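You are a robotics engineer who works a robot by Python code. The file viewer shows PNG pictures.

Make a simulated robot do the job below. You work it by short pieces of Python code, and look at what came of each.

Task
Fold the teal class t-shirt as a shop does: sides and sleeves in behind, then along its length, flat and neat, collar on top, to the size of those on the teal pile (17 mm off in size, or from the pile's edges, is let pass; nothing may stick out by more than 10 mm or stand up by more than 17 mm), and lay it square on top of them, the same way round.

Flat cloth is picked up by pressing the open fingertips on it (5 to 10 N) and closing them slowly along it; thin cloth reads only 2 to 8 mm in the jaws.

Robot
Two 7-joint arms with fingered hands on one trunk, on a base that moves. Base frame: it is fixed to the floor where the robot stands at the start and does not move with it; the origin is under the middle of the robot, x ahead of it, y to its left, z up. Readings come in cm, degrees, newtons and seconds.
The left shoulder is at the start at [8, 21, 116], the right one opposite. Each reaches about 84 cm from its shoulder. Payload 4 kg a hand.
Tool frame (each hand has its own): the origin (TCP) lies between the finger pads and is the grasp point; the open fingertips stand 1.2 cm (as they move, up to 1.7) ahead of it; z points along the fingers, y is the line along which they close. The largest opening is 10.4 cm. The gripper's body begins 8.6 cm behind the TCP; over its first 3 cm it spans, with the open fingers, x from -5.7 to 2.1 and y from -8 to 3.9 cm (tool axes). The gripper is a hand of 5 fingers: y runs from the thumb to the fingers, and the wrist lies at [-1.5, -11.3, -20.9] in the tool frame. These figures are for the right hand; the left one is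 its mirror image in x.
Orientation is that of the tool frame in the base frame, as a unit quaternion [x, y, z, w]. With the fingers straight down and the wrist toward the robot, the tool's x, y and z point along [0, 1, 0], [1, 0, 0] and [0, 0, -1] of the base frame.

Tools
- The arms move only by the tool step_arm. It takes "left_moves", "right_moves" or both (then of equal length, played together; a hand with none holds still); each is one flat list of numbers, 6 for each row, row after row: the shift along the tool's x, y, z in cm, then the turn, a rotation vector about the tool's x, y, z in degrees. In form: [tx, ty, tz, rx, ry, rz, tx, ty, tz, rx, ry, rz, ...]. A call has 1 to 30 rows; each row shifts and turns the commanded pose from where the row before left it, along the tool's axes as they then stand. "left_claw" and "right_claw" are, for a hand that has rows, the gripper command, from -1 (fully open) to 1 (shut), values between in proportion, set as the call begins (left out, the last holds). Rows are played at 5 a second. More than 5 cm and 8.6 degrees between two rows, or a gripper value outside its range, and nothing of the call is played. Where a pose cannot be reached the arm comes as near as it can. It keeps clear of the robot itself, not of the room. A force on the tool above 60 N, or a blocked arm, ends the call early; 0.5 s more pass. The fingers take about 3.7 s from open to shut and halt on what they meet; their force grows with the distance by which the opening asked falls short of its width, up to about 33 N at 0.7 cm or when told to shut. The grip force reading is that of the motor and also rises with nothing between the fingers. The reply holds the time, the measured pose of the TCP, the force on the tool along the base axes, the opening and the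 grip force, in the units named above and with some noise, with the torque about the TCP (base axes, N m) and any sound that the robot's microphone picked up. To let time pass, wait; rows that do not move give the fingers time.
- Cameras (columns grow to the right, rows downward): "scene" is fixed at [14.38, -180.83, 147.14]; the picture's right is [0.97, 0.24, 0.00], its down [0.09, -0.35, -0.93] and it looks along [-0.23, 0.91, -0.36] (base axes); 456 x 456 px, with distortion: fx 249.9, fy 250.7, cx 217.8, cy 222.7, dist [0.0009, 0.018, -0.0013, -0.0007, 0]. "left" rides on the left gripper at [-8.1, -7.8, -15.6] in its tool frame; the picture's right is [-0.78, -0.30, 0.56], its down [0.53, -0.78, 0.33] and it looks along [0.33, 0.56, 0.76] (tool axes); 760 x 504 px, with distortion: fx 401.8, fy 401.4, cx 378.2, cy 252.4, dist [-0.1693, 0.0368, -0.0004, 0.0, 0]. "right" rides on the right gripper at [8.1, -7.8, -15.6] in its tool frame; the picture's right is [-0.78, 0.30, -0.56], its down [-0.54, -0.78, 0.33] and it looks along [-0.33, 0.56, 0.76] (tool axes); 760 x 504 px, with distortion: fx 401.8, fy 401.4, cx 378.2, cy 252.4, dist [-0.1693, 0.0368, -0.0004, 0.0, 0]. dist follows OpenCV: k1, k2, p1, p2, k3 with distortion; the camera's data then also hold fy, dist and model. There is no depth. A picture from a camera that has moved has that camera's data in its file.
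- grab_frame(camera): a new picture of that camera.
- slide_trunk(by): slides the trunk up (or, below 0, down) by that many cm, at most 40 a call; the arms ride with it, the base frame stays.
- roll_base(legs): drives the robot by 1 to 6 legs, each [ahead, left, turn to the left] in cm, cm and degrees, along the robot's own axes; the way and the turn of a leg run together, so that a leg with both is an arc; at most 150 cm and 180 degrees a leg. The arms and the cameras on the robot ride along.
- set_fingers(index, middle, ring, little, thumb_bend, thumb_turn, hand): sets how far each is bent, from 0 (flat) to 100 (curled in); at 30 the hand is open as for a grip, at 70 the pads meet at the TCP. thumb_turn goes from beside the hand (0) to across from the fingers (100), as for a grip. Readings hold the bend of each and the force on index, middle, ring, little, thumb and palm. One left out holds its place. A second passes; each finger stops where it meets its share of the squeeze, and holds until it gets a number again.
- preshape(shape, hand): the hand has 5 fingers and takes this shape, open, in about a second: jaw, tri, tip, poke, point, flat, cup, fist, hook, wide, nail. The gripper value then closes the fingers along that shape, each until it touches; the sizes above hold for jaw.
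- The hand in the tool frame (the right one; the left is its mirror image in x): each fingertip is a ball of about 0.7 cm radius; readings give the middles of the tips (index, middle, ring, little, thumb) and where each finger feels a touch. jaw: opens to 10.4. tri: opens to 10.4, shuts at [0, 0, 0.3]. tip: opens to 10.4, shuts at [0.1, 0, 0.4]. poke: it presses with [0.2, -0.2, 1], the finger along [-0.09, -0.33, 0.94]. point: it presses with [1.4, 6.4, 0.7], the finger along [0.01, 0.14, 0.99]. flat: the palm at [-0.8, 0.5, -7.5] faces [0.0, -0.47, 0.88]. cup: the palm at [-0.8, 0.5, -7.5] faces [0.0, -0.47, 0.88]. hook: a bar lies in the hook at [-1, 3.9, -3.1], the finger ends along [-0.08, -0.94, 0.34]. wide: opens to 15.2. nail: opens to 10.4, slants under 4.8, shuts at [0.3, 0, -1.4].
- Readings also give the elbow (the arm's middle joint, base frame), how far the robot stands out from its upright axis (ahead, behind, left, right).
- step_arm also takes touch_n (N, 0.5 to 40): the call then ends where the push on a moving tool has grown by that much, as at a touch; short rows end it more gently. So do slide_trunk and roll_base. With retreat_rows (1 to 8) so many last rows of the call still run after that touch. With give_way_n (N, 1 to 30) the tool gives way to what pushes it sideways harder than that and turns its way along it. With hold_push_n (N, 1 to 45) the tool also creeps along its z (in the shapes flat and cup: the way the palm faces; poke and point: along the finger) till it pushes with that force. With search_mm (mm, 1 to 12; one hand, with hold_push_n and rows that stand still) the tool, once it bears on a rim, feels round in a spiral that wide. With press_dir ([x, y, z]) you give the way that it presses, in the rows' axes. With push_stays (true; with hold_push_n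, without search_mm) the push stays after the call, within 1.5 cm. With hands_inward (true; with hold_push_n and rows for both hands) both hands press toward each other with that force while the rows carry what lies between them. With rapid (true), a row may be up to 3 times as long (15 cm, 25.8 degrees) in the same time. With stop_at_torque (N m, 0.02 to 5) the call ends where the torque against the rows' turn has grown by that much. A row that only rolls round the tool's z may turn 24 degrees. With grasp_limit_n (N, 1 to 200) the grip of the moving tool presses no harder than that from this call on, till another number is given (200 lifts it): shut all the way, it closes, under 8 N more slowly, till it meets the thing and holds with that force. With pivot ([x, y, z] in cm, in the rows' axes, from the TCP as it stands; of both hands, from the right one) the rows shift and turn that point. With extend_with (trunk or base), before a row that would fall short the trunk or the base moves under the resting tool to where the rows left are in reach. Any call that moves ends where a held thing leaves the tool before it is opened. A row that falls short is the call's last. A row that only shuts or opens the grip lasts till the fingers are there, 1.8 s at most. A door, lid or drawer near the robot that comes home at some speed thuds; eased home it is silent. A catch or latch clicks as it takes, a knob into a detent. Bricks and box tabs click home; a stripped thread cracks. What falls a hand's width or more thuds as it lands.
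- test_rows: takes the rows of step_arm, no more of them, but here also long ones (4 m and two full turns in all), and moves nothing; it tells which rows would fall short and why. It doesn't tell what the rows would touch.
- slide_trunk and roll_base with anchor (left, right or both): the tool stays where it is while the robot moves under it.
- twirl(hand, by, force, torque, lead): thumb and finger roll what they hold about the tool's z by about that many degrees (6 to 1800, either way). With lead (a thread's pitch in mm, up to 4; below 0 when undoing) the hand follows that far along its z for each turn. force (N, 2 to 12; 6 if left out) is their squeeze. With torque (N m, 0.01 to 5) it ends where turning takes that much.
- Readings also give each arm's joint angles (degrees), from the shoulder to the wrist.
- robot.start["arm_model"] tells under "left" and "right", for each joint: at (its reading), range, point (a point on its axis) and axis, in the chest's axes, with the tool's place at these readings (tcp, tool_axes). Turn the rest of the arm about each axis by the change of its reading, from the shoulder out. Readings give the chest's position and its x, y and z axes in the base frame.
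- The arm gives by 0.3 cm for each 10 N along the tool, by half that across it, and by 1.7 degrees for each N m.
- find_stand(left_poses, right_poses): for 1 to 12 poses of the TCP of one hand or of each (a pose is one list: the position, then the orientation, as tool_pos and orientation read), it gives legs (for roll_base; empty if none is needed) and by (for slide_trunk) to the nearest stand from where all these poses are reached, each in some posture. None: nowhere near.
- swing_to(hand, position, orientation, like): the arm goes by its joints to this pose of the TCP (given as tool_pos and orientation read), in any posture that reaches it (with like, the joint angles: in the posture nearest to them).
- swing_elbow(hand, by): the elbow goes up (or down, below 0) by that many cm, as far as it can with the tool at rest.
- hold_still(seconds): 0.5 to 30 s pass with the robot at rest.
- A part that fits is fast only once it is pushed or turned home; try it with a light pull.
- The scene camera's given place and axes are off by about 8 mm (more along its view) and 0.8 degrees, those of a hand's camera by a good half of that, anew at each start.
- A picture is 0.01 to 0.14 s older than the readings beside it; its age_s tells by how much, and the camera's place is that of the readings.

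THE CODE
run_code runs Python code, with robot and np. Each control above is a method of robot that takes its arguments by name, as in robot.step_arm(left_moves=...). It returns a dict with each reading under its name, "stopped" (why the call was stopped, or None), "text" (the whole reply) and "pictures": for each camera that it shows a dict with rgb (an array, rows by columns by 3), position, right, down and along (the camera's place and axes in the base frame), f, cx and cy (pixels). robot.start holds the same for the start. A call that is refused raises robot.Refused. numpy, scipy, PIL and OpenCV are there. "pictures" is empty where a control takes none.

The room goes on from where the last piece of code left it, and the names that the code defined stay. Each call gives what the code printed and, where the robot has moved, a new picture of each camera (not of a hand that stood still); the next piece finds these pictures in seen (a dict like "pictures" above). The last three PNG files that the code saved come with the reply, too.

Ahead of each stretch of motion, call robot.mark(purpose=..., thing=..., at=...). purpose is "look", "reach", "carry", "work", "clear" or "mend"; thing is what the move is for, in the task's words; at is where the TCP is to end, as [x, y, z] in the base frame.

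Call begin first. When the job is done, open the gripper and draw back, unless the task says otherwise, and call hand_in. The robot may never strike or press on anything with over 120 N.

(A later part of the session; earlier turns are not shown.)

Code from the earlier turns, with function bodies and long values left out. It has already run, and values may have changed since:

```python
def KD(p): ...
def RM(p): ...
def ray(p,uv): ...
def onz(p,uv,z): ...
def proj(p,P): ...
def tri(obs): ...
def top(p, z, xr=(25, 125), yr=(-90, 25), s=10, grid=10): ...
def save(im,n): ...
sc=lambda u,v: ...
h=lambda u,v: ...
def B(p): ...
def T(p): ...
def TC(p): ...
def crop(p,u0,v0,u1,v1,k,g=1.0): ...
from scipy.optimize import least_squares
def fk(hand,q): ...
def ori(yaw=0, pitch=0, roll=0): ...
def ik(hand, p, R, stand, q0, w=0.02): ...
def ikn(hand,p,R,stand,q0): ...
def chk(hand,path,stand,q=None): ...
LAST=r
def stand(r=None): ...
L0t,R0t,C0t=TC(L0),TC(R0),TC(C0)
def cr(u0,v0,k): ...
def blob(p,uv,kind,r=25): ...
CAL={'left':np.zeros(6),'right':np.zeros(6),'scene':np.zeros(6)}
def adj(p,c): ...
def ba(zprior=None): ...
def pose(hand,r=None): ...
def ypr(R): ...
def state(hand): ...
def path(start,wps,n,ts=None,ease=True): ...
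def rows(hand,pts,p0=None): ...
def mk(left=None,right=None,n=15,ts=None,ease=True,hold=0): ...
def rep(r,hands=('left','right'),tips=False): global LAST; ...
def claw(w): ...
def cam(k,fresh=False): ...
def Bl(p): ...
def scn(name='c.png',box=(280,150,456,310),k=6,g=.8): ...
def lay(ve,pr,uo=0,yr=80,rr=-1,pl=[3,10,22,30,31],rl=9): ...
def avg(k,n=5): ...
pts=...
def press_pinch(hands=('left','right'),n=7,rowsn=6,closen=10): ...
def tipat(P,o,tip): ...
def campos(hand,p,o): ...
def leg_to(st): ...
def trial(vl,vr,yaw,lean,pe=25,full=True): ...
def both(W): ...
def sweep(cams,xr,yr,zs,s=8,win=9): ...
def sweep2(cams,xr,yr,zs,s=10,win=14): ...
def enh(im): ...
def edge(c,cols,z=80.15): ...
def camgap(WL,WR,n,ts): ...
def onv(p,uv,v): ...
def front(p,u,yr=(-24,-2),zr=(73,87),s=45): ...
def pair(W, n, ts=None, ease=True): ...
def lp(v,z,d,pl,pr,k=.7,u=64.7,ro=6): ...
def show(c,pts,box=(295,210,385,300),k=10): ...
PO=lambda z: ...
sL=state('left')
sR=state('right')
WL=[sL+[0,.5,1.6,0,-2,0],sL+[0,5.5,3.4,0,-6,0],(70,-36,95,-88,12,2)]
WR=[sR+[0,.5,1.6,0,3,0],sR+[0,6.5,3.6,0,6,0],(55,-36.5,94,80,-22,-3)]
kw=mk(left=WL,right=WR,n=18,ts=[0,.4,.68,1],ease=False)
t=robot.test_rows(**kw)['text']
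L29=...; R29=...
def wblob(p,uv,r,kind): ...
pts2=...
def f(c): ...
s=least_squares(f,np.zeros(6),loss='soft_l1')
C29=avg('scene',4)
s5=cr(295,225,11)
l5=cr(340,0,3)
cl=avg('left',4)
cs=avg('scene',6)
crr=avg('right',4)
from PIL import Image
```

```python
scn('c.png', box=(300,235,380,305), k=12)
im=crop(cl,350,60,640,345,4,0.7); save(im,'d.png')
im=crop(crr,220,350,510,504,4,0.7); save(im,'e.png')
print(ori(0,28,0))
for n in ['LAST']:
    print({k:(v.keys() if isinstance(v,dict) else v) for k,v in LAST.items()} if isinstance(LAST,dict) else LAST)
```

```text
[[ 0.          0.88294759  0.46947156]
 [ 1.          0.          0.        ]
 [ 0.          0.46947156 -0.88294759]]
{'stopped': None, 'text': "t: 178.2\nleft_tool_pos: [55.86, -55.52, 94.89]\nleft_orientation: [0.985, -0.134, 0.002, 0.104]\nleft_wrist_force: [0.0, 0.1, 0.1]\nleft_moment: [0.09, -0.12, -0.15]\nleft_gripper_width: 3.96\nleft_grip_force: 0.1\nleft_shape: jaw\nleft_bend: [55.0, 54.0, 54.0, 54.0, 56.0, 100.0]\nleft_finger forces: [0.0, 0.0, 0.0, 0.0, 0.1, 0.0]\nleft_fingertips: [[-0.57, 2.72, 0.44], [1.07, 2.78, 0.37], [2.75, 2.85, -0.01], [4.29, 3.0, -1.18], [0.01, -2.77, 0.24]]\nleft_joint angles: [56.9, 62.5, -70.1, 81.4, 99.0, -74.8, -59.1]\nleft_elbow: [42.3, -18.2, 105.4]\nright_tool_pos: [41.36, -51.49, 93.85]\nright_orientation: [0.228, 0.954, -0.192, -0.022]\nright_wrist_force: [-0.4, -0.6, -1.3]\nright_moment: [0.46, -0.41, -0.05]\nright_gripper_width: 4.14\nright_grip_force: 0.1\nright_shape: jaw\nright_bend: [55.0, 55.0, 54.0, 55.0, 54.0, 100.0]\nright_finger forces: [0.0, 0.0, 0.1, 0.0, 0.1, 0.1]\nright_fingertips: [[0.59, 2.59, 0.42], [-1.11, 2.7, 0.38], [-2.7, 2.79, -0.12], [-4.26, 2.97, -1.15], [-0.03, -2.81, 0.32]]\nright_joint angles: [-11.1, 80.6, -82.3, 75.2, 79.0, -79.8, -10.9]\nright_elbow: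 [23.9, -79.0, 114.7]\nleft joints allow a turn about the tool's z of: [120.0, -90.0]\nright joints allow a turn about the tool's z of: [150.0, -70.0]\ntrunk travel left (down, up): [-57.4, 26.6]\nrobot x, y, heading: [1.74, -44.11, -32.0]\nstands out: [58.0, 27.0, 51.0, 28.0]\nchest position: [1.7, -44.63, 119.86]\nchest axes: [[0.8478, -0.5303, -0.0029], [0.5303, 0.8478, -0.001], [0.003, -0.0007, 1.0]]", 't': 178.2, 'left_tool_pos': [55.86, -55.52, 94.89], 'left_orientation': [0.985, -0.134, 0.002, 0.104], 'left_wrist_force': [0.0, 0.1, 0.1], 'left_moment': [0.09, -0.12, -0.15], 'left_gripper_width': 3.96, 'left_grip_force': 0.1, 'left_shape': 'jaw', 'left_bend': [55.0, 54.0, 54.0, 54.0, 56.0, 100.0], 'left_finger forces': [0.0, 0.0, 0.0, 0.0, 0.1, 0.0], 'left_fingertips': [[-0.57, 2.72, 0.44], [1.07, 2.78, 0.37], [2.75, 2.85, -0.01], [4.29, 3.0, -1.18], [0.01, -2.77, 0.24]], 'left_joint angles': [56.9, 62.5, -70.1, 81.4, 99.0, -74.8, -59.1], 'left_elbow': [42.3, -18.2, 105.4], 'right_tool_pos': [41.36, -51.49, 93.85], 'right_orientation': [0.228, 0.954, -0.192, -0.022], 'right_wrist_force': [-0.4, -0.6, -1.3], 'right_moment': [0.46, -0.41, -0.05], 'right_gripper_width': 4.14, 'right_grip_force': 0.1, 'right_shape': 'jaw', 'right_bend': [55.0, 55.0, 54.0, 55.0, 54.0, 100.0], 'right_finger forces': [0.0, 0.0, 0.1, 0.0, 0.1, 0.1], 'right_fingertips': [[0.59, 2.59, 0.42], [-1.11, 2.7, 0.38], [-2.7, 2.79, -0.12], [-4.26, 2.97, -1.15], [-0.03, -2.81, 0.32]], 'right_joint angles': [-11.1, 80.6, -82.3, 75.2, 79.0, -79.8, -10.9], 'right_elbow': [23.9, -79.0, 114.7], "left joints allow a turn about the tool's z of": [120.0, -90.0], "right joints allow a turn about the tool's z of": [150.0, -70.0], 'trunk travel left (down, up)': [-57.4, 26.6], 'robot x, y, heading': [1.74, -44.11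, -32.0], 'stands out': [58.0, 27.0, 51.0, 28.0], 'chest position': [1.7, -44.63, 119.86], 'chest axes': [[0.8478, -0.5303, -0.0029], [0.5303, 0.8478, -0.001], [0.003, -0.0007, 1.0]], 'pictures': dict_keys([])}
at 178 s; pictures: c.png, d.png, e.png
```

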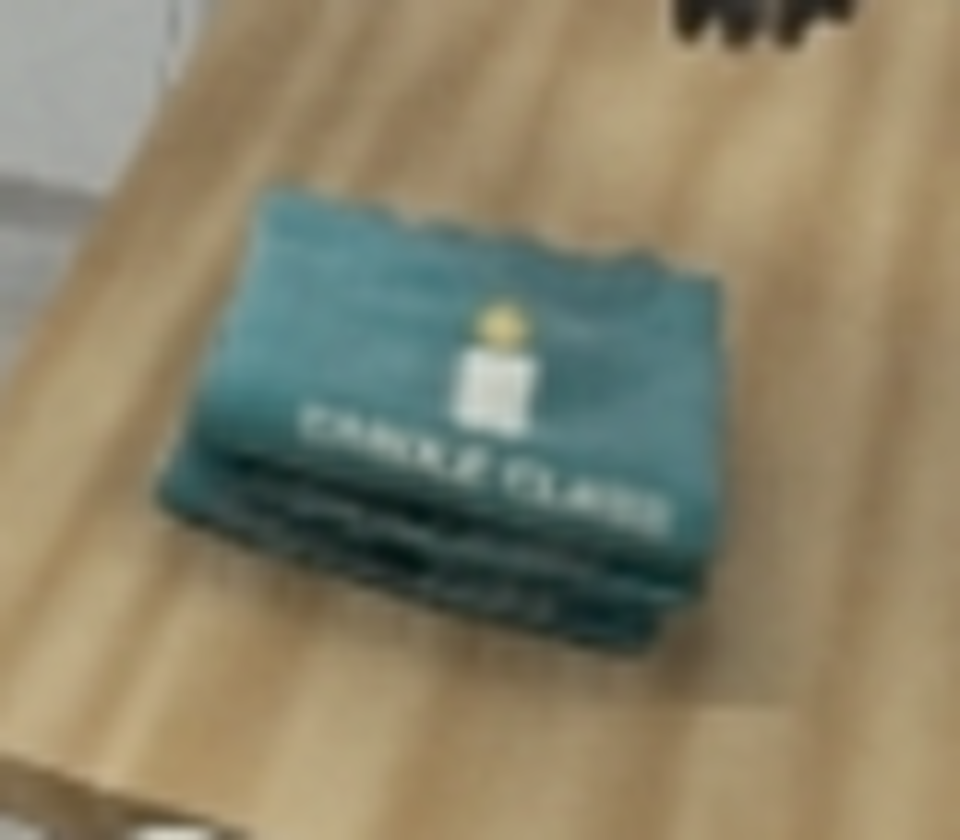

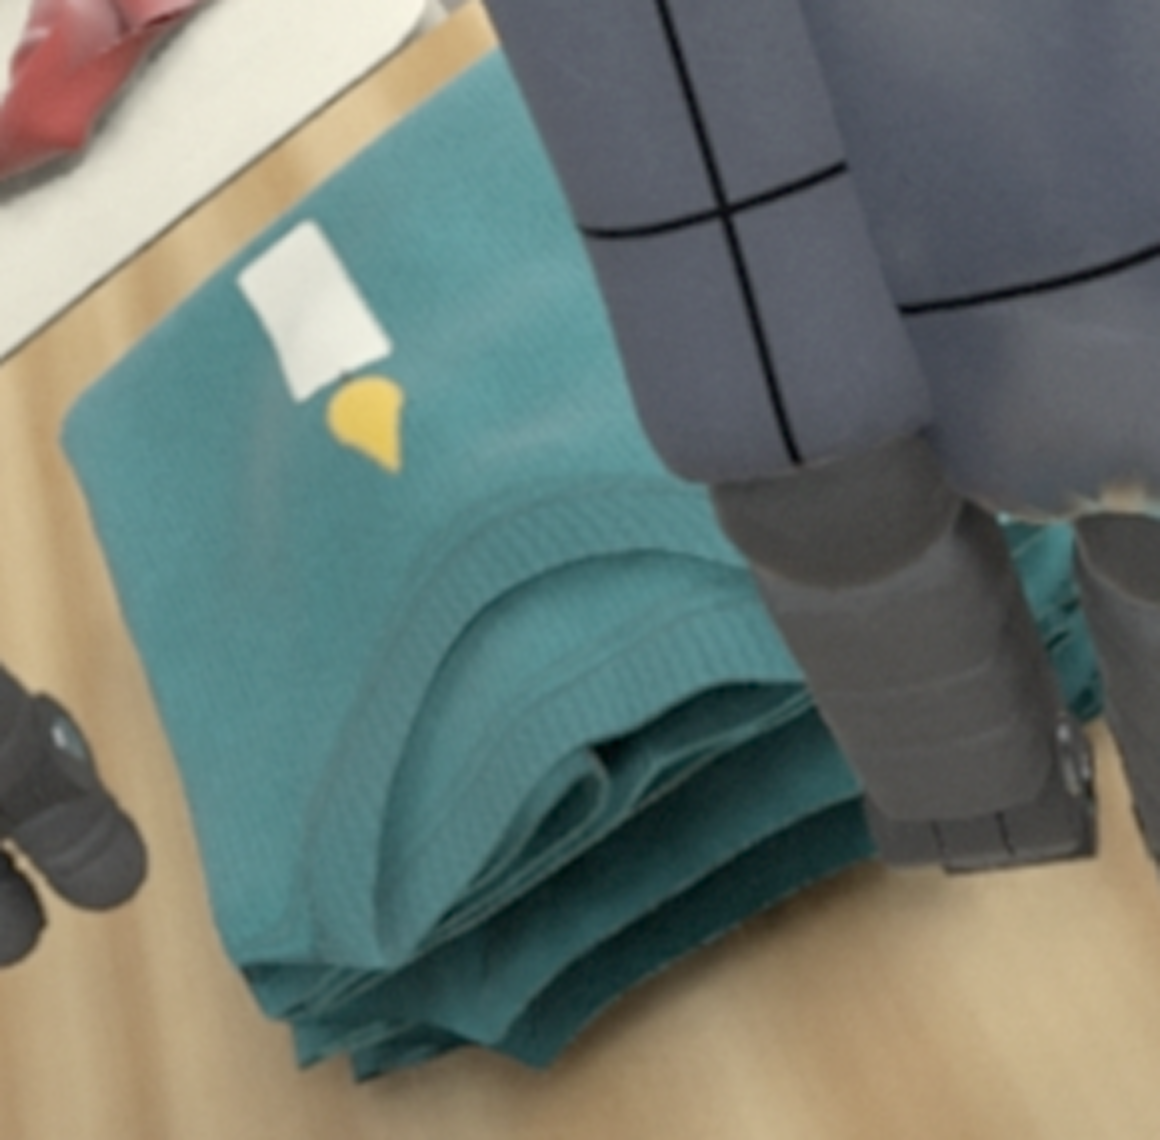

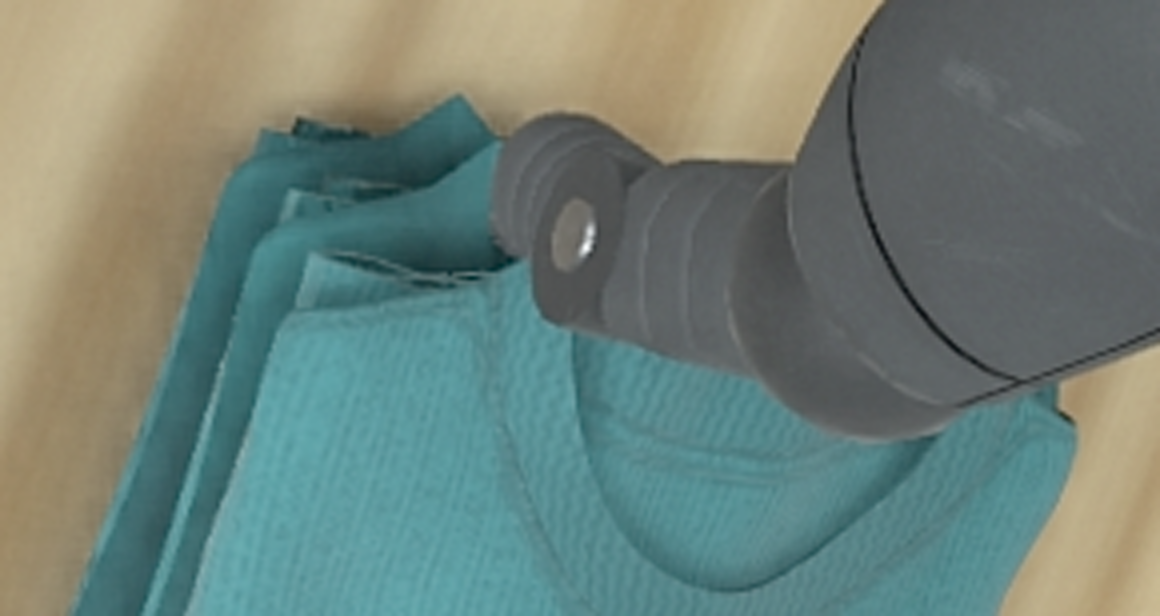

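```python
PALM=np.array([-0.8,0.5,-7.5])
def palm_pose(P,o):
    R=ori(*o); return list(np.array(P)-R@PALM)+list(o)
H=palm_pose((61.5,-58.0,91.5),(0,28,0)); print(np.round(H,1))
s=state('right')
W=[[54.5,-46,94.0,62,-8,-2],[59,-54.5,89.5,30,14,0],H]
kw=mk(right=W,n=18)
print(robot.test_rows(**kw)['text'])
# clearance of flat fingertips and camera along the path
rows=np.array(kw['right_moves']).reshape(-1,6)
from scipy.spatial.transform import Rotation as Rot
p=np.array(s[:3]); R=ori(*s[3:])
L=state('left'); RL=ori(*L[3:])
lpts=[np.array(L[:3])+RL@np.array(q) for q in [(-0.6,2.7,0.4),(4.3,3,-1.2),(0,-2.8,0.2),(4.3,5,-5),(4,3,-10),(0,5,-5),(-8.1,-7.8,-15.6)]]
for r_ in rows:
    p=p+R@r_[:3]; R=R@Rot.from_rotvec(np.radians(r_[3:])).as_matrix()
    pts=[p+R@np.array(q) for q in [(1.4,10.6,-1.9),(-1.1,10.8,-1.9),(-5,8.5,-3),(4.2,0,-7),(-0.8,0.5,-7.5),(8.1,-7.8,-15.6),(-5,3,-6)]]
    print(np.round(p,1),'tip',np.round(pts[1],1),'cam',np.round(pts[5],1),'minz',round(min(q[2] for q in pts),1),'gap',round(min(np.linalg.norm(a-b) for a in pts for b in lpts),1))
```

```text
[ 64.6 -57.2  84.6   0.   28.    0. ]
right max step 2.6 6.68
every row is in reach
right fingertips at the last pose, as now bent (base frame): [[46.9, -74.2, 85.6], [46.4, -75.9, 85.6], [45.8, -77.4, 86.0], [44.9, -78.8, 87.2], [42.0, -73.3, 83.1]]
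[ 54.9 -37.   93.9] tip [ 57.9 -26.6  91.7] cam [ 45.9 -37.  110.9] minz 91.7 gap 9.6
[ 54.8 -38.3  93.9] tip [ 58.1 -27.9  92.1] cam [ 45.7 -38.5 110.9] minz 92.0 gap 8.9
[ 54.6 -40.3  94. ] tip [ 58.6 -30.1  92.6] cam [ 45.4 -40.8 110.8] minz 92.6 gap 8.1
[ 54.5 -42.9  94. ] tip [ 59.4 -33.1  93.4] cam [ 44.9 -43.6 110.6] minz 93.3 gap 7.7
[ 54.5 -45.3  94. ] tip [ 60.3 -35.9  94.2] cam [ 44.4 -46.1 110.4] minz 94.1 gap 6.8
[ 54.6 -47.2  93.9] tip [ 61.2 -38.4  94.8] cam [ 44.  -48.1 109.9] minz 94.7 gap 7.2
[ 55.1 -49.   93.4] tip [ 62.4 -40.9  95.1] cam [ 43.9 -49.9 109. ] minz 95.0 gap 7.5
[ 55.8 -50.7  92.6] tip [ 63.8 -43.4  95. ] cam [ 44.  -51.3 107.8] minz 95.0 gap 7.4
[ 56.8 -52.1  91.7] tip [ 65.3 -45.8  94.7] cam [ 44.3 -52.4 106.3] minz 94.7 gap 8.1
[ 57.8 -53.3  90.7] tip [ 66.7 -48.   94.4] cam [ 44.6 -53.  104.7] minz 94.3 gap 8.7
[ 58.8 -54.3  89.7] tip [ 68. -50.  94.] cam [ 45.  -53.2 103.1] minz 94.0 gap 9.8
[ 59.8 -55.1  88.8] tip [ 69.1 -51.9  93.7] cam [ 45.5 -52.9 101.6] minz 93.6 gap 11.1
[ 60.8 -55.8  87.9] tip [ 70.1 -53.7  93.3] cam [ 46.2 -52.4 100. ] minz 93.2 gap 12.7
[ 61.9 -56.4  86.9] tip [ 71.2 -55.3  92.8] cam [ 47.2 -51.6  98.4] minz 92.7 gap 14.4
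[ 63.  -56.9  86. ] tip [ 72.1 -56.7  92.2] cam [ 48.4 -50.7  96.8] minz 92.1 gap 15.9
[ 63.9 -57.1  85.2] tip [ 72.7 -57.7  91.8] cam [ 49.4 -49.9  95.7] minz 91.5 gap 17.0
[ 64.4 -57.2  84.8] tip [ 73.1 -58.1  91.5] cam [ 50.1 -49.3  95. ] minz 91.0 gap 17.1
[ 64.6 -57.2  84.6] tip [ 73.2 -58.3  91.4] cam [ 50.4 -49.1  94.8] minz 90.8 gap 17.0
at 178 s; pictures: scene
```

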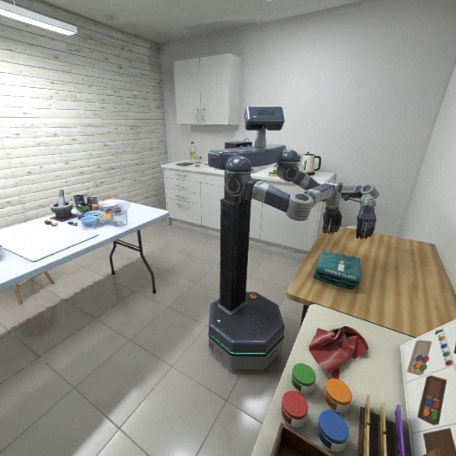

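```python
robot.mark(purpose='reach', thing='folded teal t-shirt, to pat it flat', at=Bl(H[:3]))
r=robot.preshape(shape='flat',hand='right'); rep(r,('right',),tips=True)
tips=np.array(r['right_fingertips']); print(tips, r['right_bend'])
nrm=np.array([0,-0.47,0.88]); fd=np.array([0,0.88,0.47])
print('n rel. palm',(tips-PALM)@nrm,'s',(tips-PALM)@fd)
```

```text
t 179.1 stopped None | stand [ 15.  -41.5 -14.4 119.9]
right [ 54.99 -36.52  93.83  80.28 -22.24  -2.83] F [-0.3 -0.7 -1.7] w 9.61 g 0.0 ff [0.0, 0.0, 0.1, 0.0, 0.1, 0.0] q [-11.1, 80.6, -82.3, 75.1, 79.0, -79.8, -11.0] elb [ 47. -68. 115.]
   tips tool [[1.17, 9.36, -2.16], [-0.99, 10.23, -1.55], [-3.21, 9.12, -1.57], [-5.41, 7.16, -3.23], [4.48, 5.34, -4.57]] 
   tips table [[55.33, -26.99, 92.23], [57.59, -26.75, 91.44], [59.61, -28.09, 91.98], [61.5, -29.57, 94.35], [51.47, -29.24, 95.83]]
[[ 1.17  9.36 -2.16]
 [-0.99 10.23 -1.55]
 [-3.21  9.12 -1.57]
 [-5.41  7.16 -3.23]
 [ 4.48  5.34 -4.57]] [2.0, 2.0, 6.0, 8.0, 33.0, 18.0]
n rel. palm [0.535  0.6629 1.167  0.6274 0.3036] s [10.3066 11.3589 10.3727  7.8677  5.6363]
at 179 s; pictures: scene, right
```

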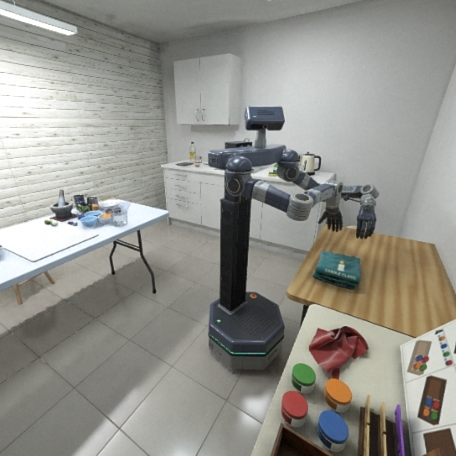

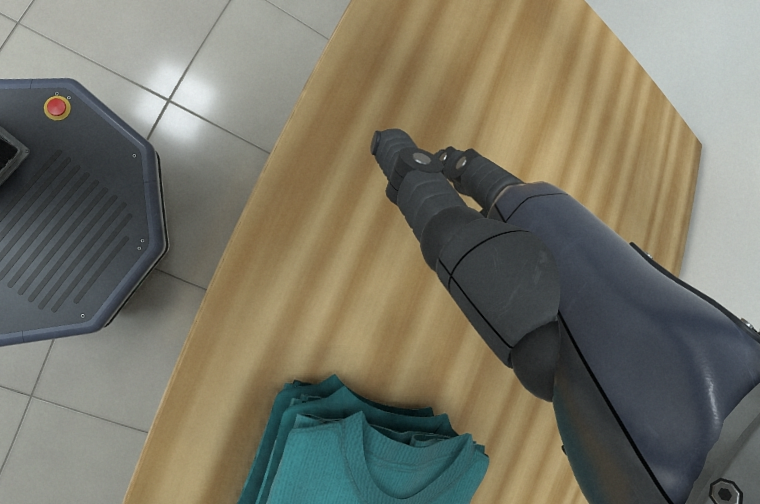

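```python
H=palm_pose((61.0,-58.0,92.0),(0,31,0)); print(np.round(H,1))
W=[[54.0,-46,94.2,62,-8,-2],[58.6,-54.5,90.0,30,15,0],H]
kw=mk(right=W,n=16)
t=robot.test_rows(**kw)['text']; print(t[:100])
if t.startswith('every row'):
    r=robot.step_arm(**kw); rep(r,('right',),tips=True)
```

```text
[ 64.4 -57.2  85.3   0.   31.    0. ]
Traceback (most recent call last):
  File "code78", line 3, in <module>
    kw=mk(right=W,n=16)
  File "code10", line 29, in mk
    rr=rows(hn,path(state(hn),w,n,ts,ease))+[0]*6*hold; kw[hn+'_moves']=rr
       ~~~~^^^^^^^^^^^^^^^^^^^^^^^^^^^^^^^^
TypeError: 'numpy.ndarray' object is not callable
at 179 s; pictures: none, as the robot has not moved
```

```python
import dis
pp=path(state('right'),W,4,None,True); print(pp)
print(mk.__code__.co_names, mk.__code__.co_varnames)
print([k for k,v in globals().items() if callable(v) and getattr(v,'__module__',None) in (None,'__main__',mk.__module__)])
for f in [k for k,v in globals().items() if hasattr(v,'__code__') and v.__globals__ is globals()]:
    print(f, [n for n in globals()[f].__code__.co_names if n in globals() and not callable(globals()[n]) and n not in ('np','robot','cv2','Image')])
```

```text
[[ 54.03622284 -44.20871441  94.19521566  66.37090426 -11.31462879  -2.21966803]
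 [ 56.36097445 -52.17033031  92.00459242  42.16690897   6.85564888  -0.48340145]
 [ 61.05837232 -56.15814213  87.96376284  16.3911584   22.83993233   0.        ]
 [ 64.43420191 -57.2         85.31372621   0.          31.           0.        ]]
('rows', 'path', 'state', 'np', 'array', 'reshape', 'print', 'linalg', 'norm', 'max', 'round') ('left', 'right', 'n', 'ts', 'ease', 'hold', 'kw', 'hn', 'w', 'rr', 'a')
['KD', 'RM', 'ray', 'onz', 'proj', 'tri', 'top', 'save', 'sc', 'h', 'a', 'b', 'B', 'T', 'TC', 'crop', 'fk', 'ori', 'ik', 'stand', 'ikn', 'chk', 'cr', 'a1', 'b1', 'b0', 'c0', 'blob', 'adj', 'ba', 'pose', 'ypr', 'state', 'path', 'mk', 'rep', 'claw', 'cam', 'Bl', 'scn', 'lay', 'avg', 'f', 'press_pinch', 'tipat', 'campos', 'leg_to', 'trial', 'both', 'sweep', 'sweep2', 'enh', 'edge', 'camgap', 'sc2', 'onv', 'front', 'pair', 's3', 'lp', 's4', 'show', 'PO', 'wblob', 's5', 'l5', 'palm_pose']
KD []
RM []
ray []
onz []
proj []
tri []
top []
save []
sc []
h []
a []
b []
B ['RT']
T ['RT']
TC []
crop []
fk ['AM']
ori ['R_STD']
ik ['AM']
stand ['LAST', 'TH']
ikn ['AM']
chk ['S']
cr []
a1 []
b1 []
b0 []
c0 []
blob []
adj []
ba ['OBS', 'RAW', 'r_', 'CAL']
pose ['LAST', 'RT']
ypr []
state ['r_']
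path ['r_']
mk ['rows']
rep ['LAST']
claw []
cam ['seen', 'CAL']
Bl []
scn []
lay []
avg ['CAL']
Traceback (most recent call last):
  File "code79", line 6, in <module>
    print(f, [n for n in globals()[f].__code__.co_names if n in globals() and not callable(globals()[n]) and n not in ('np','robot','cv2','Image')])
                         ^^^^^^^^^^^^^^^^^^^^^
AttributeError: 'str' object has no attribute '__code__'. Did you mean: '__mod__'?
at 179 s; pictures: none, as the robot has not moved
```

```python
def rows(hn,P):
    s_=state(hn); p_=np.array(s_[:3]); R_=ori(*s_[3:]); out=[]
    for q in P:
        p2=np.array(q[:3]); R2=ori(*q[3:])
        out+=list(R_.T@(p2-p_))+list(np.degrees(Rot.from_matrix(R_.T@R2).as_rotvec()))
        p_,R_=p2,R2
    return [float(x) for x in out]
kw=mk(right=W,n=16)
t=robot.test_rows(**kw)['text']; print(t)
import re,ast
tp=ast.literal_eval(t.split('(base frame): ')[1].split('\n')[0])
print(np.round([T(np.array(q)) for q in tp],1))
```

```text
right max step 2.93 7.63
every row is in reach
right fingertips at the last pose, as now bent (base frame): [[51.0, -75.0, 92.1], [51.4, -77.4, 92.0], [49.7, -79.2, 91.4], [46.7, -80.5, 91.8], [47.6, -70.4, 92.1]]
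[[ 71.3 -56.1  92.1]
 [ 72.4 -58.2  92. ]
 [ 71.3 -60.5  91.4]
 [ 68.9 -62.6  91.8]
 [ 66.7 -52.7  92.1]]
at 179 s; pictures: scene
```

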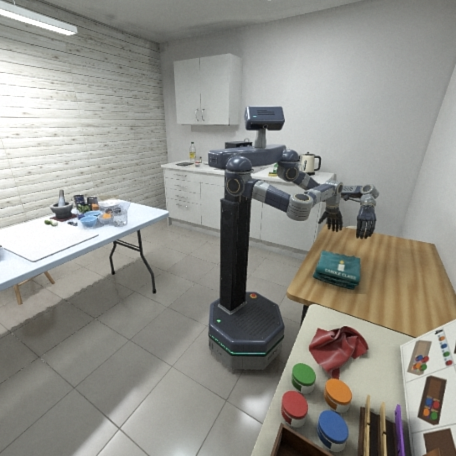

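```python
r=robot.step_arm(**kw); rep(r,('right',),tips=True)
cl=avg('left',4); cs=avg('scene',6); crr=avg('right',4)
scn('c.png', box=(290,225,390,305), k=10)
save(crop(cl,330,30,700,350,3,0.7),'d.png')
```

```text
t 182.9 stopped None | stand [ 15.  -41.5 -14.4 120. ]
right [ 64.35 -57.24  85.33  -0.14  31.05   0.03] F [-1.2 -1.   0.5] w 0.0 g 0.0 ff [0.0, 0.0, 0.0, 0.0, 0.0, 0.0] q [60.8, 10.7, -96.3, 101.0, -24.8, -38.7, 38.1] elb [ 17. -71.  90.]
   tips tool [[1.23, 9.58, -2.43], [-1.06, 10.62, -2.02], [-3.22, 9.8, -2.46], [-5.37, 7.59, -3.57], [4.07, 5.62, -4.76]] 
   tips table [[71.31, -56.03, 92.35], [72.4, -58.32, 92.54], [71.47, -60.48, 92.49], [69.0, -62.63, 92.3], [66.72, -53.18, 92.31]]
    ["right joints allow a turn about the tool's z of: [220.0, -330.0]"]
at 183 s; pictures: scene, right, c.png, d.png
```

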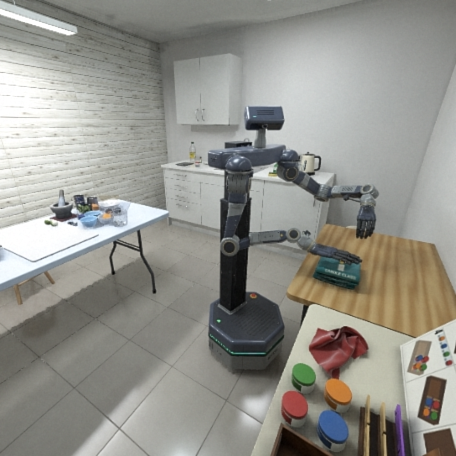

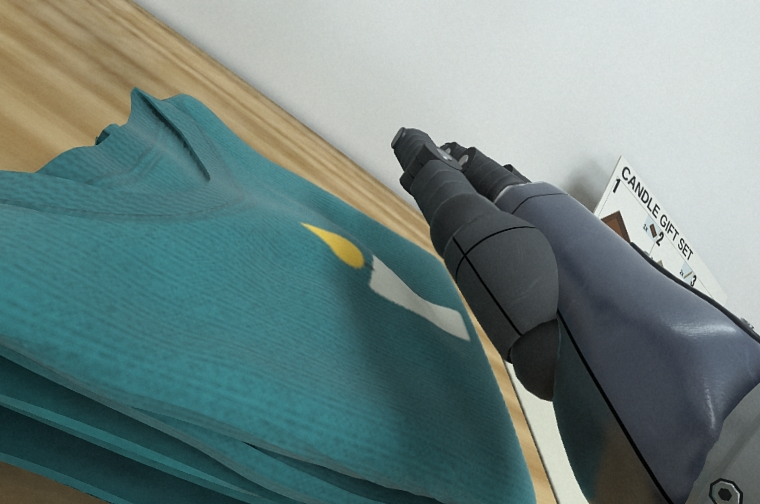

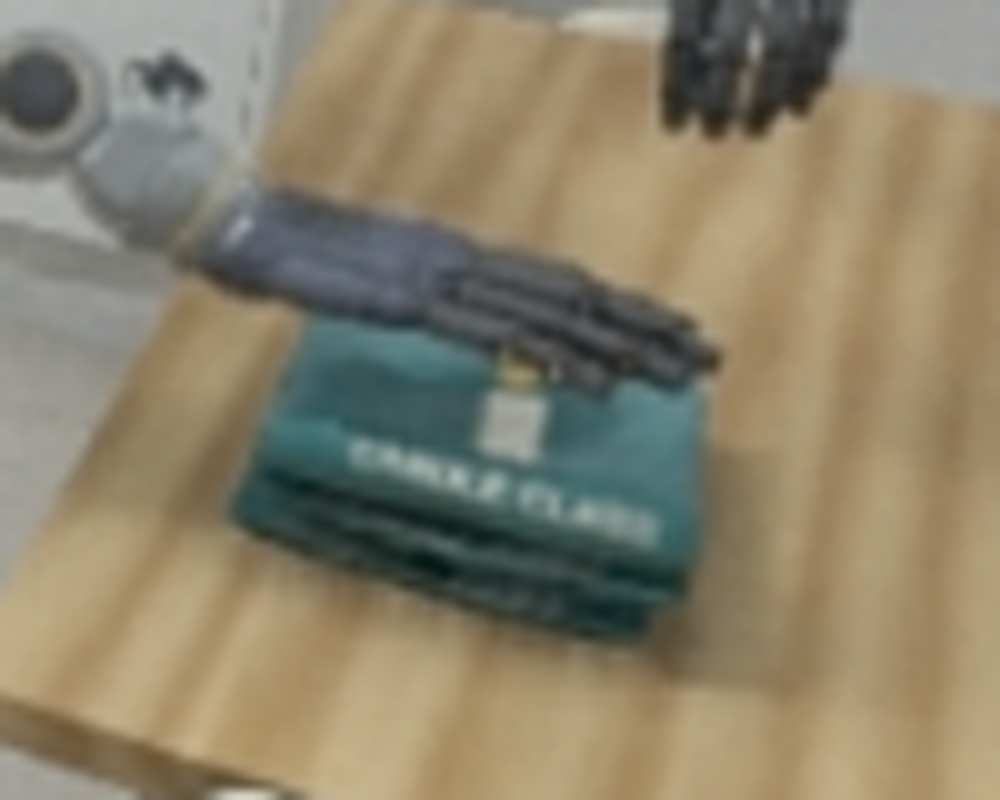

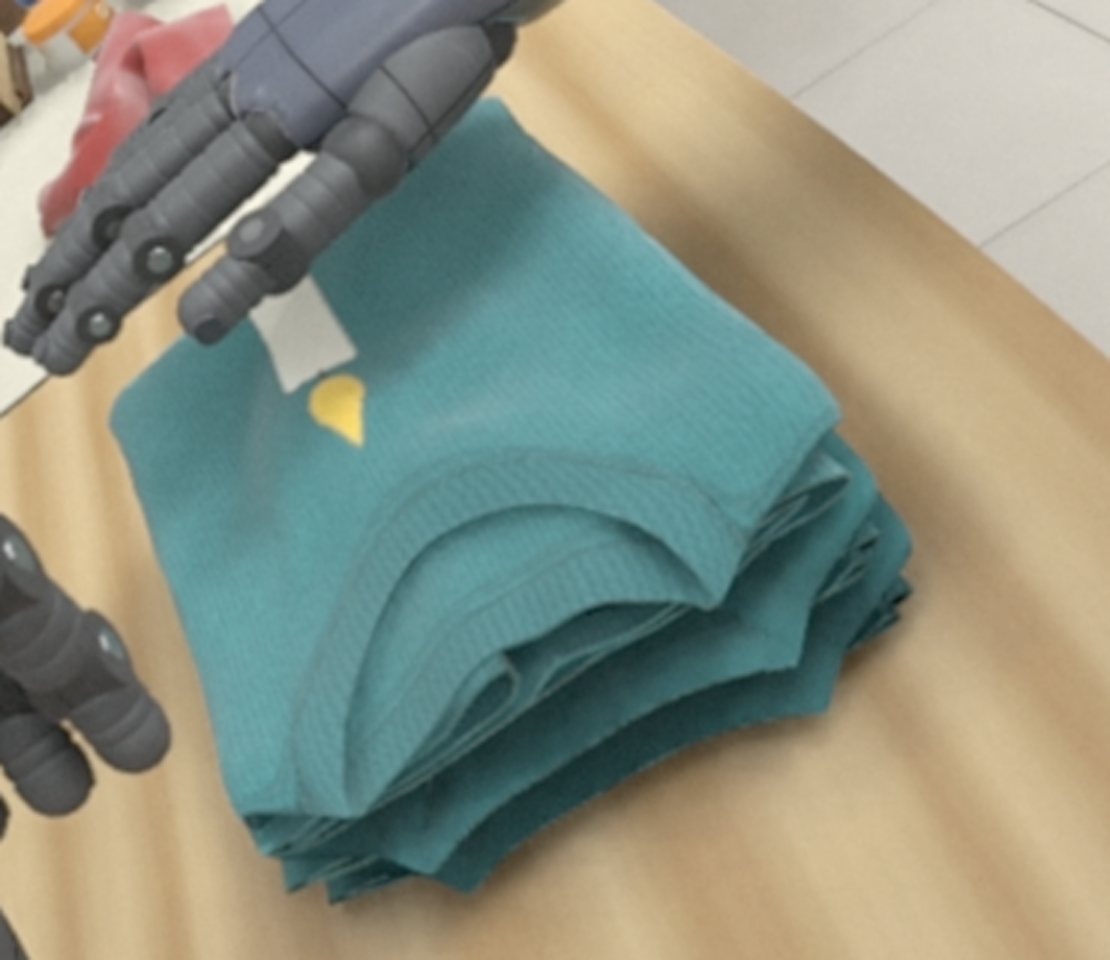

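```python
f_=cr(330,30,3)
pairs={'flame tip':(f_(362,446),(301,223)),'candle top far':(f_(289,393),(373,255)),'candle top near':(f_(356,356),(370,288)),
 'far collar tip':(f_(352,817),(135,88)),'far shoulder':(f_(238,812),(186,95))}
for k,(a_,b_) in pairs.items():
    print(k, tri([(cl,a_),(crr,b_)]))
save(crop(crr,0,250,560,504,2,0.6),'e.png')
```

```text
flame tip (array([ 65.62, -51.28,  87.3 ]), [0.05, 0.05])
candle top far (array([ 66.92, -55.12,  87.39]), [0.04, 0.04])
candle top near (array([ 64.71, -55.2 ,  86.99]), [0.05, 0.05])
far collar tip (array([ 69.65, -41.52,  86.35]), [0.06, 0.06])
far shoulder (array([ 72.38, -43.13,  86.58]), [0.0, 0.0])
at 183 s; pictures: e.png
```

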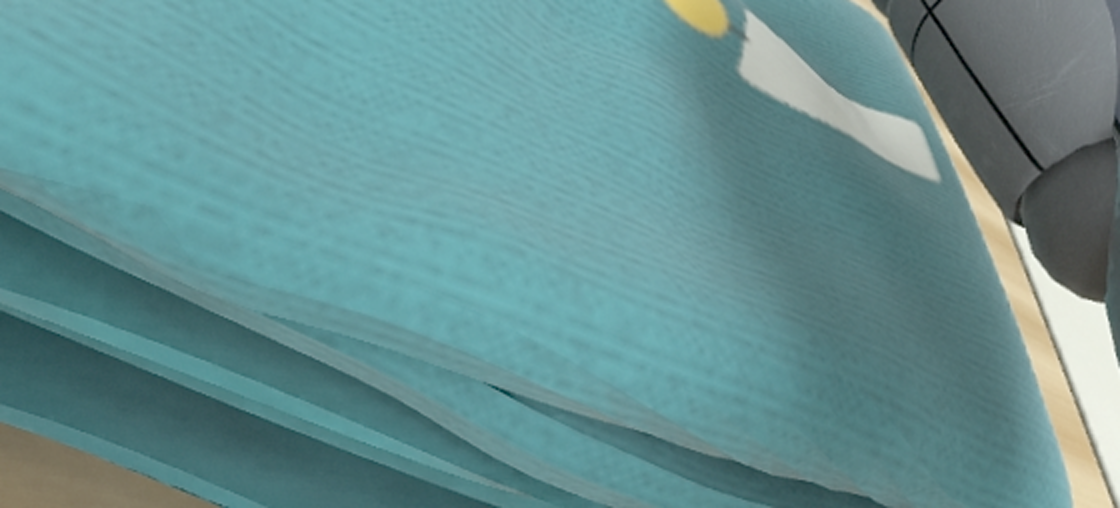

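```python
P1=palm_pose((61.0,-58.2,88.2),(0,30,0)); P2=palm_pose((61.0,-58.3,85.2),(0,30,0))
robot.mark(purpose='work', thing='pat the folded teal t-shirt flat', at=Bl(P2[:3]))
kw=mk(right=[P1,P2],n=10)
r=robot.step_arm(**kw,touch_n=9); rep(r,('right',),tips=True)
cl=avg('left',3); cs=avg('scene',5)
scn('c.png', box=(290,225,390,305), k=10)
save(crop(cl,330,30,700,350,3,0.7),'d.png')
```

```text
right max step 0.86 0.31
t 186.4 stopped stopped in row 10 (right hand): the force on the tool changed by as much as was asked; the commanded pose now lies on the row's line, as far along as the tool got | stand [ 15.  -41.5 -14.4 119.9]
right [ 64.25 -57.42  79.46  -0.17  29.59   0.07] F [-1.4  0.2  3.9] w 0.0 g 0.1 ff [0.1, 0.0, 0.1, 0.0, 0.0, 0.0] q [69.1, 9.5, -104.6, 91.8, -31.5, -30.6, 45.2] elb [ 16. -70.  90.]
   tips tool [[1.25, 9.68, -2.46], [-1.06, 10.62, -2.02], [-3.22, 9.8, -2.46], [-5.37, 7.59, -3.57], [3.93, 5.76, -4.71]] 
   tips table [[71.45, -56.2, 86.38], [72.48, -58.51, 86.46], [71.55, -60.67, 86.44], [69.07, -62.81, 86.31], [66.94, -53.5, 86.4]]
    ["right joints allow a turn about the tool's z of: [120.0, -330.0]", "stopped in row 10 (right hand): the force on the tool changed by as much as was asked; the commanded pose now lies on the row's line, as far along as the tool got"]
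at 187 s; pictures: scene, right, c.png, d.png
```

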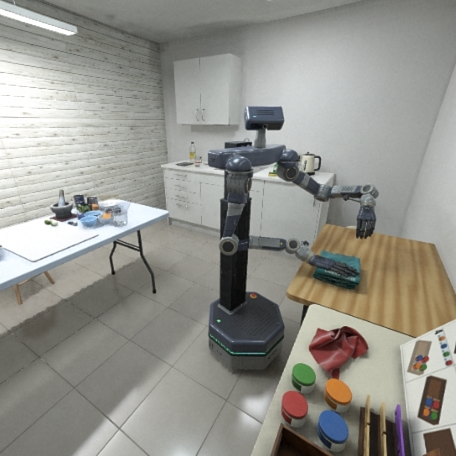

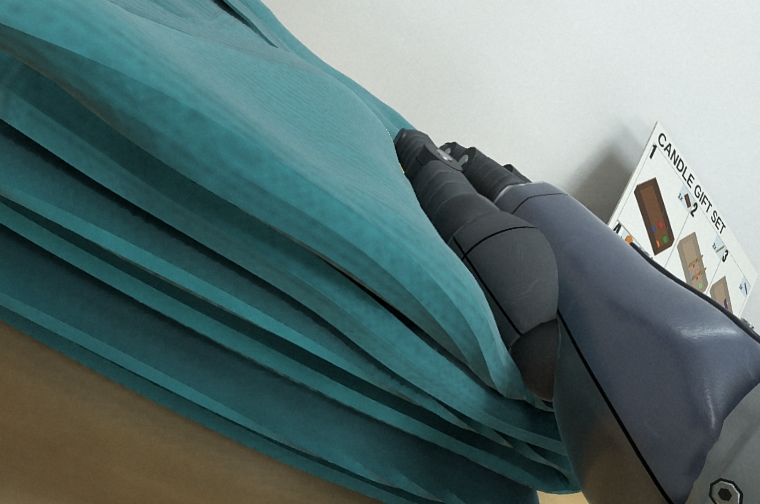

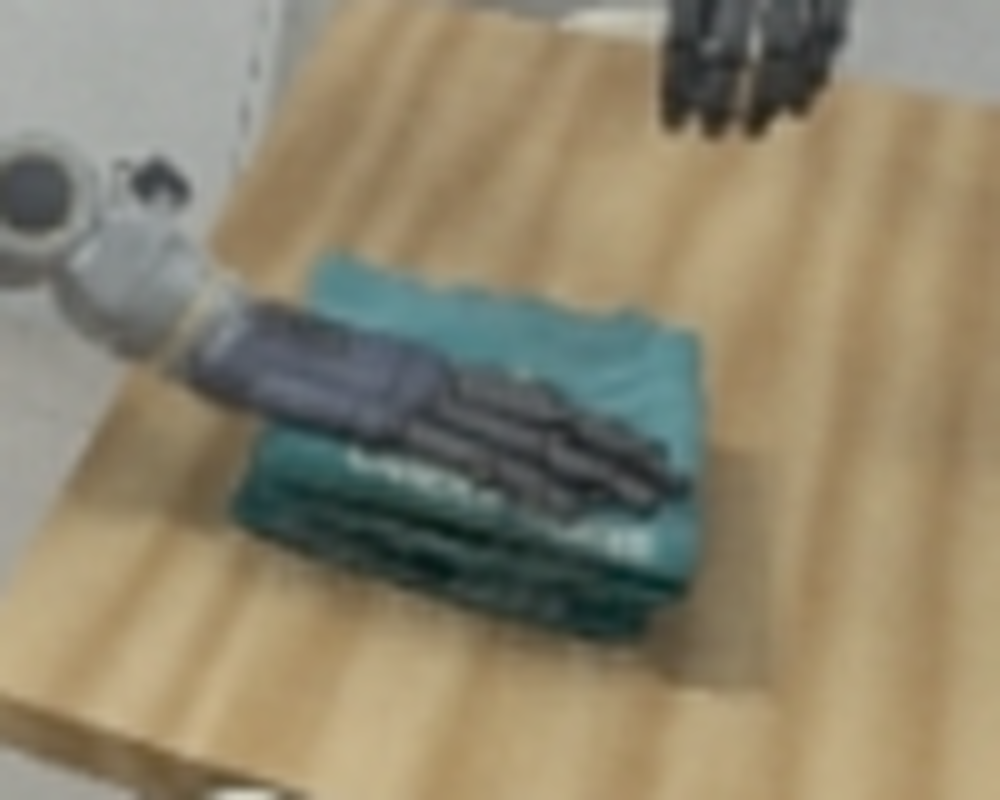

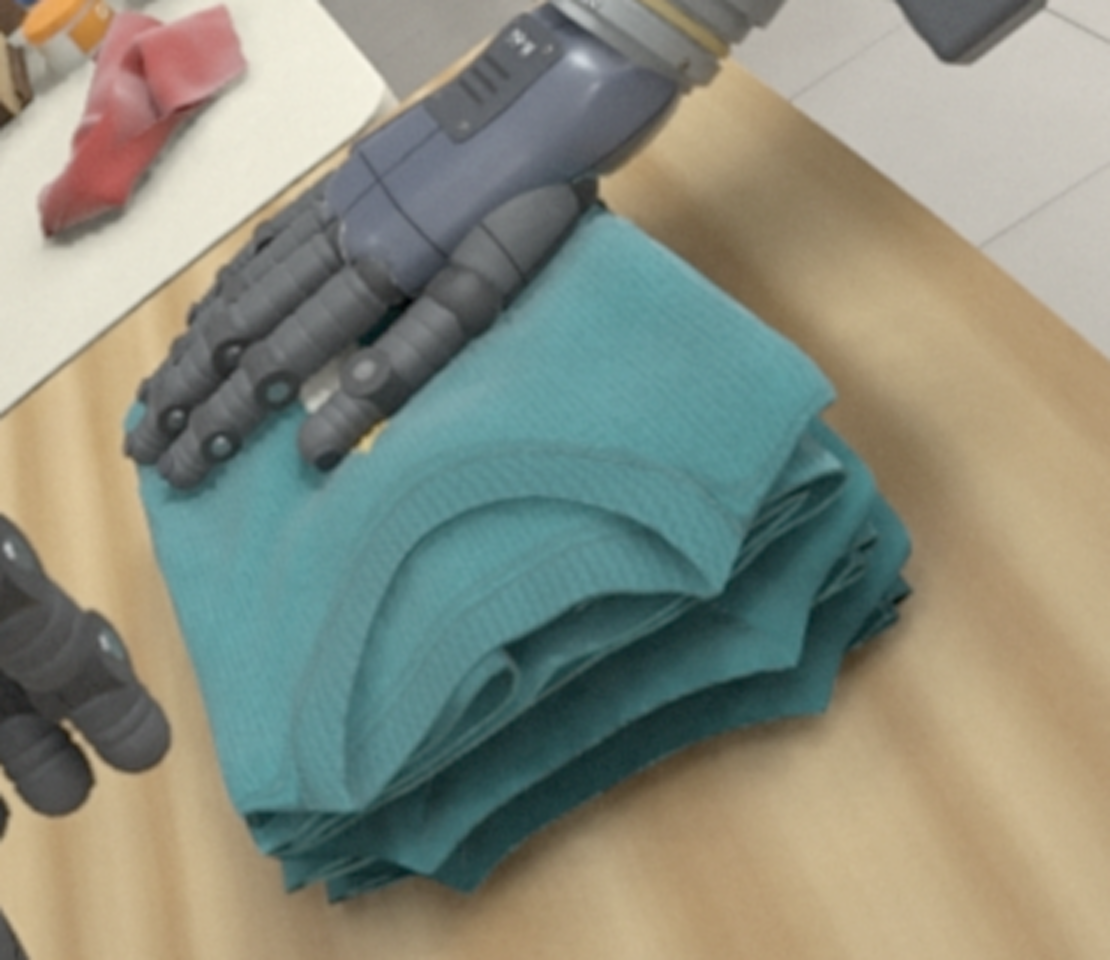

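```python
s0=state('right'); R0=ori(*s0[3:]); piv=np.array([57.0,-56.5,84.2]); pt=R0.T@(piv-np.array(s0[:3]))
o1=(0,25.5,0); Pp=list(piv+np.array([0,0,0.05])-ori(*o1)@pt)+list(o1); print(np.round(Pp,2))
kw=mk(right=[Pp],n=4,hold=2)
r=robot.step_arm(**kw,touch_n=12); rep(r,('right',),tips=True)
cl=avg('left',3); save(crop(cl,330,30,700,350,3,0.7),'d0.png')
s1=state('right')
up=list(np.array(s1[:3])+np.array([0,0,5.0]))+[0,28,0]
robot.mark(purpose='clear', thing='folded teal t-shirt', at=Bl(up[:3]))
r=robot.step_arm(**mk(right=[up],n=6)); rep(r,('right',),tips=True)
cl=avg('left',3); cs=avg('scene',5); crr=avg('right',3)
scn('c.png', box=(290,225,390,305), k=10)
save(crop(cl,330,30,700,350,3,0.7),'d.png')
```

```text
[ 63.9  -57.41  79.01   0.    25.5    0.  ]
right max step 0.18 1.28
t 190.2 stopped None | stand [ 15.  -41.5 -14.4 120. ]
right [ 64.01 -57.39  79.25   0.46  26.46   0.02] F [-2.9  0.5  8.4] w 9.61 g 0.1 ff [0.0, 0.0, 0.1, 0.0, 0.1, 0.0] q [62.4, 10.1, -97.8, 92.4, -24.8, -34.0, 39.7] elb [ 17. -70.  90.]
   tips tool [[1.18, 9.67, -2.54], [-1.16, 10.59, -1.92], [-3.19, 9.87, -2.45], [-5.37, 7.59, -3.57], [3.55, 5.73, -4.7]] 
   tips table [[71.53, -56.15, 85.83], [72.64, -58.48, 85.69], [71.78, -60.52, 85.84], [69.26, -62.72, 85.83], [67.02, -53.82, 86.01]]
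    ["right joints allow a turn about the tool's z of: [110.0, -330.0]"]
right max step 1.04 0.34
t 192.0 stopped None | stand [ 15.  -41.5 -14.4 120. ]
right [ 64.05 -57.45  83.93   0.06  27.57  -0.56] F [-3.4  0.6 -0.5] w 0.0 g 0.0 ff [0.0, 0.1, 0.0, 0.0, 0.1, 0.0] q [56.7, 11.2, -92.3, 99.9, -21.7, -41.5, 36.0] elb [ 17. -71.  90.]
   tips tool [[1.18, 9.67, -2.54], [-1.13, 10.59, -1.96], [-3.17, 9.79, -2.44], [-5.37, 7.59, -3.57], [4.11, 5.57, -4.61]] 
   tips table [[71.45, -56.24, 90.65], [72.53, -58.55, 90.58], [71.59, -60.59, 90.65], [69.11, -62.78, 90.65], [66.87, -53.29, 90.56]]
    ["right joints allow a turn about the tool's z of: [210.0, -340.0]"]
at 192 s; pictures: scene, right, d0.png, c.png, d.png
```

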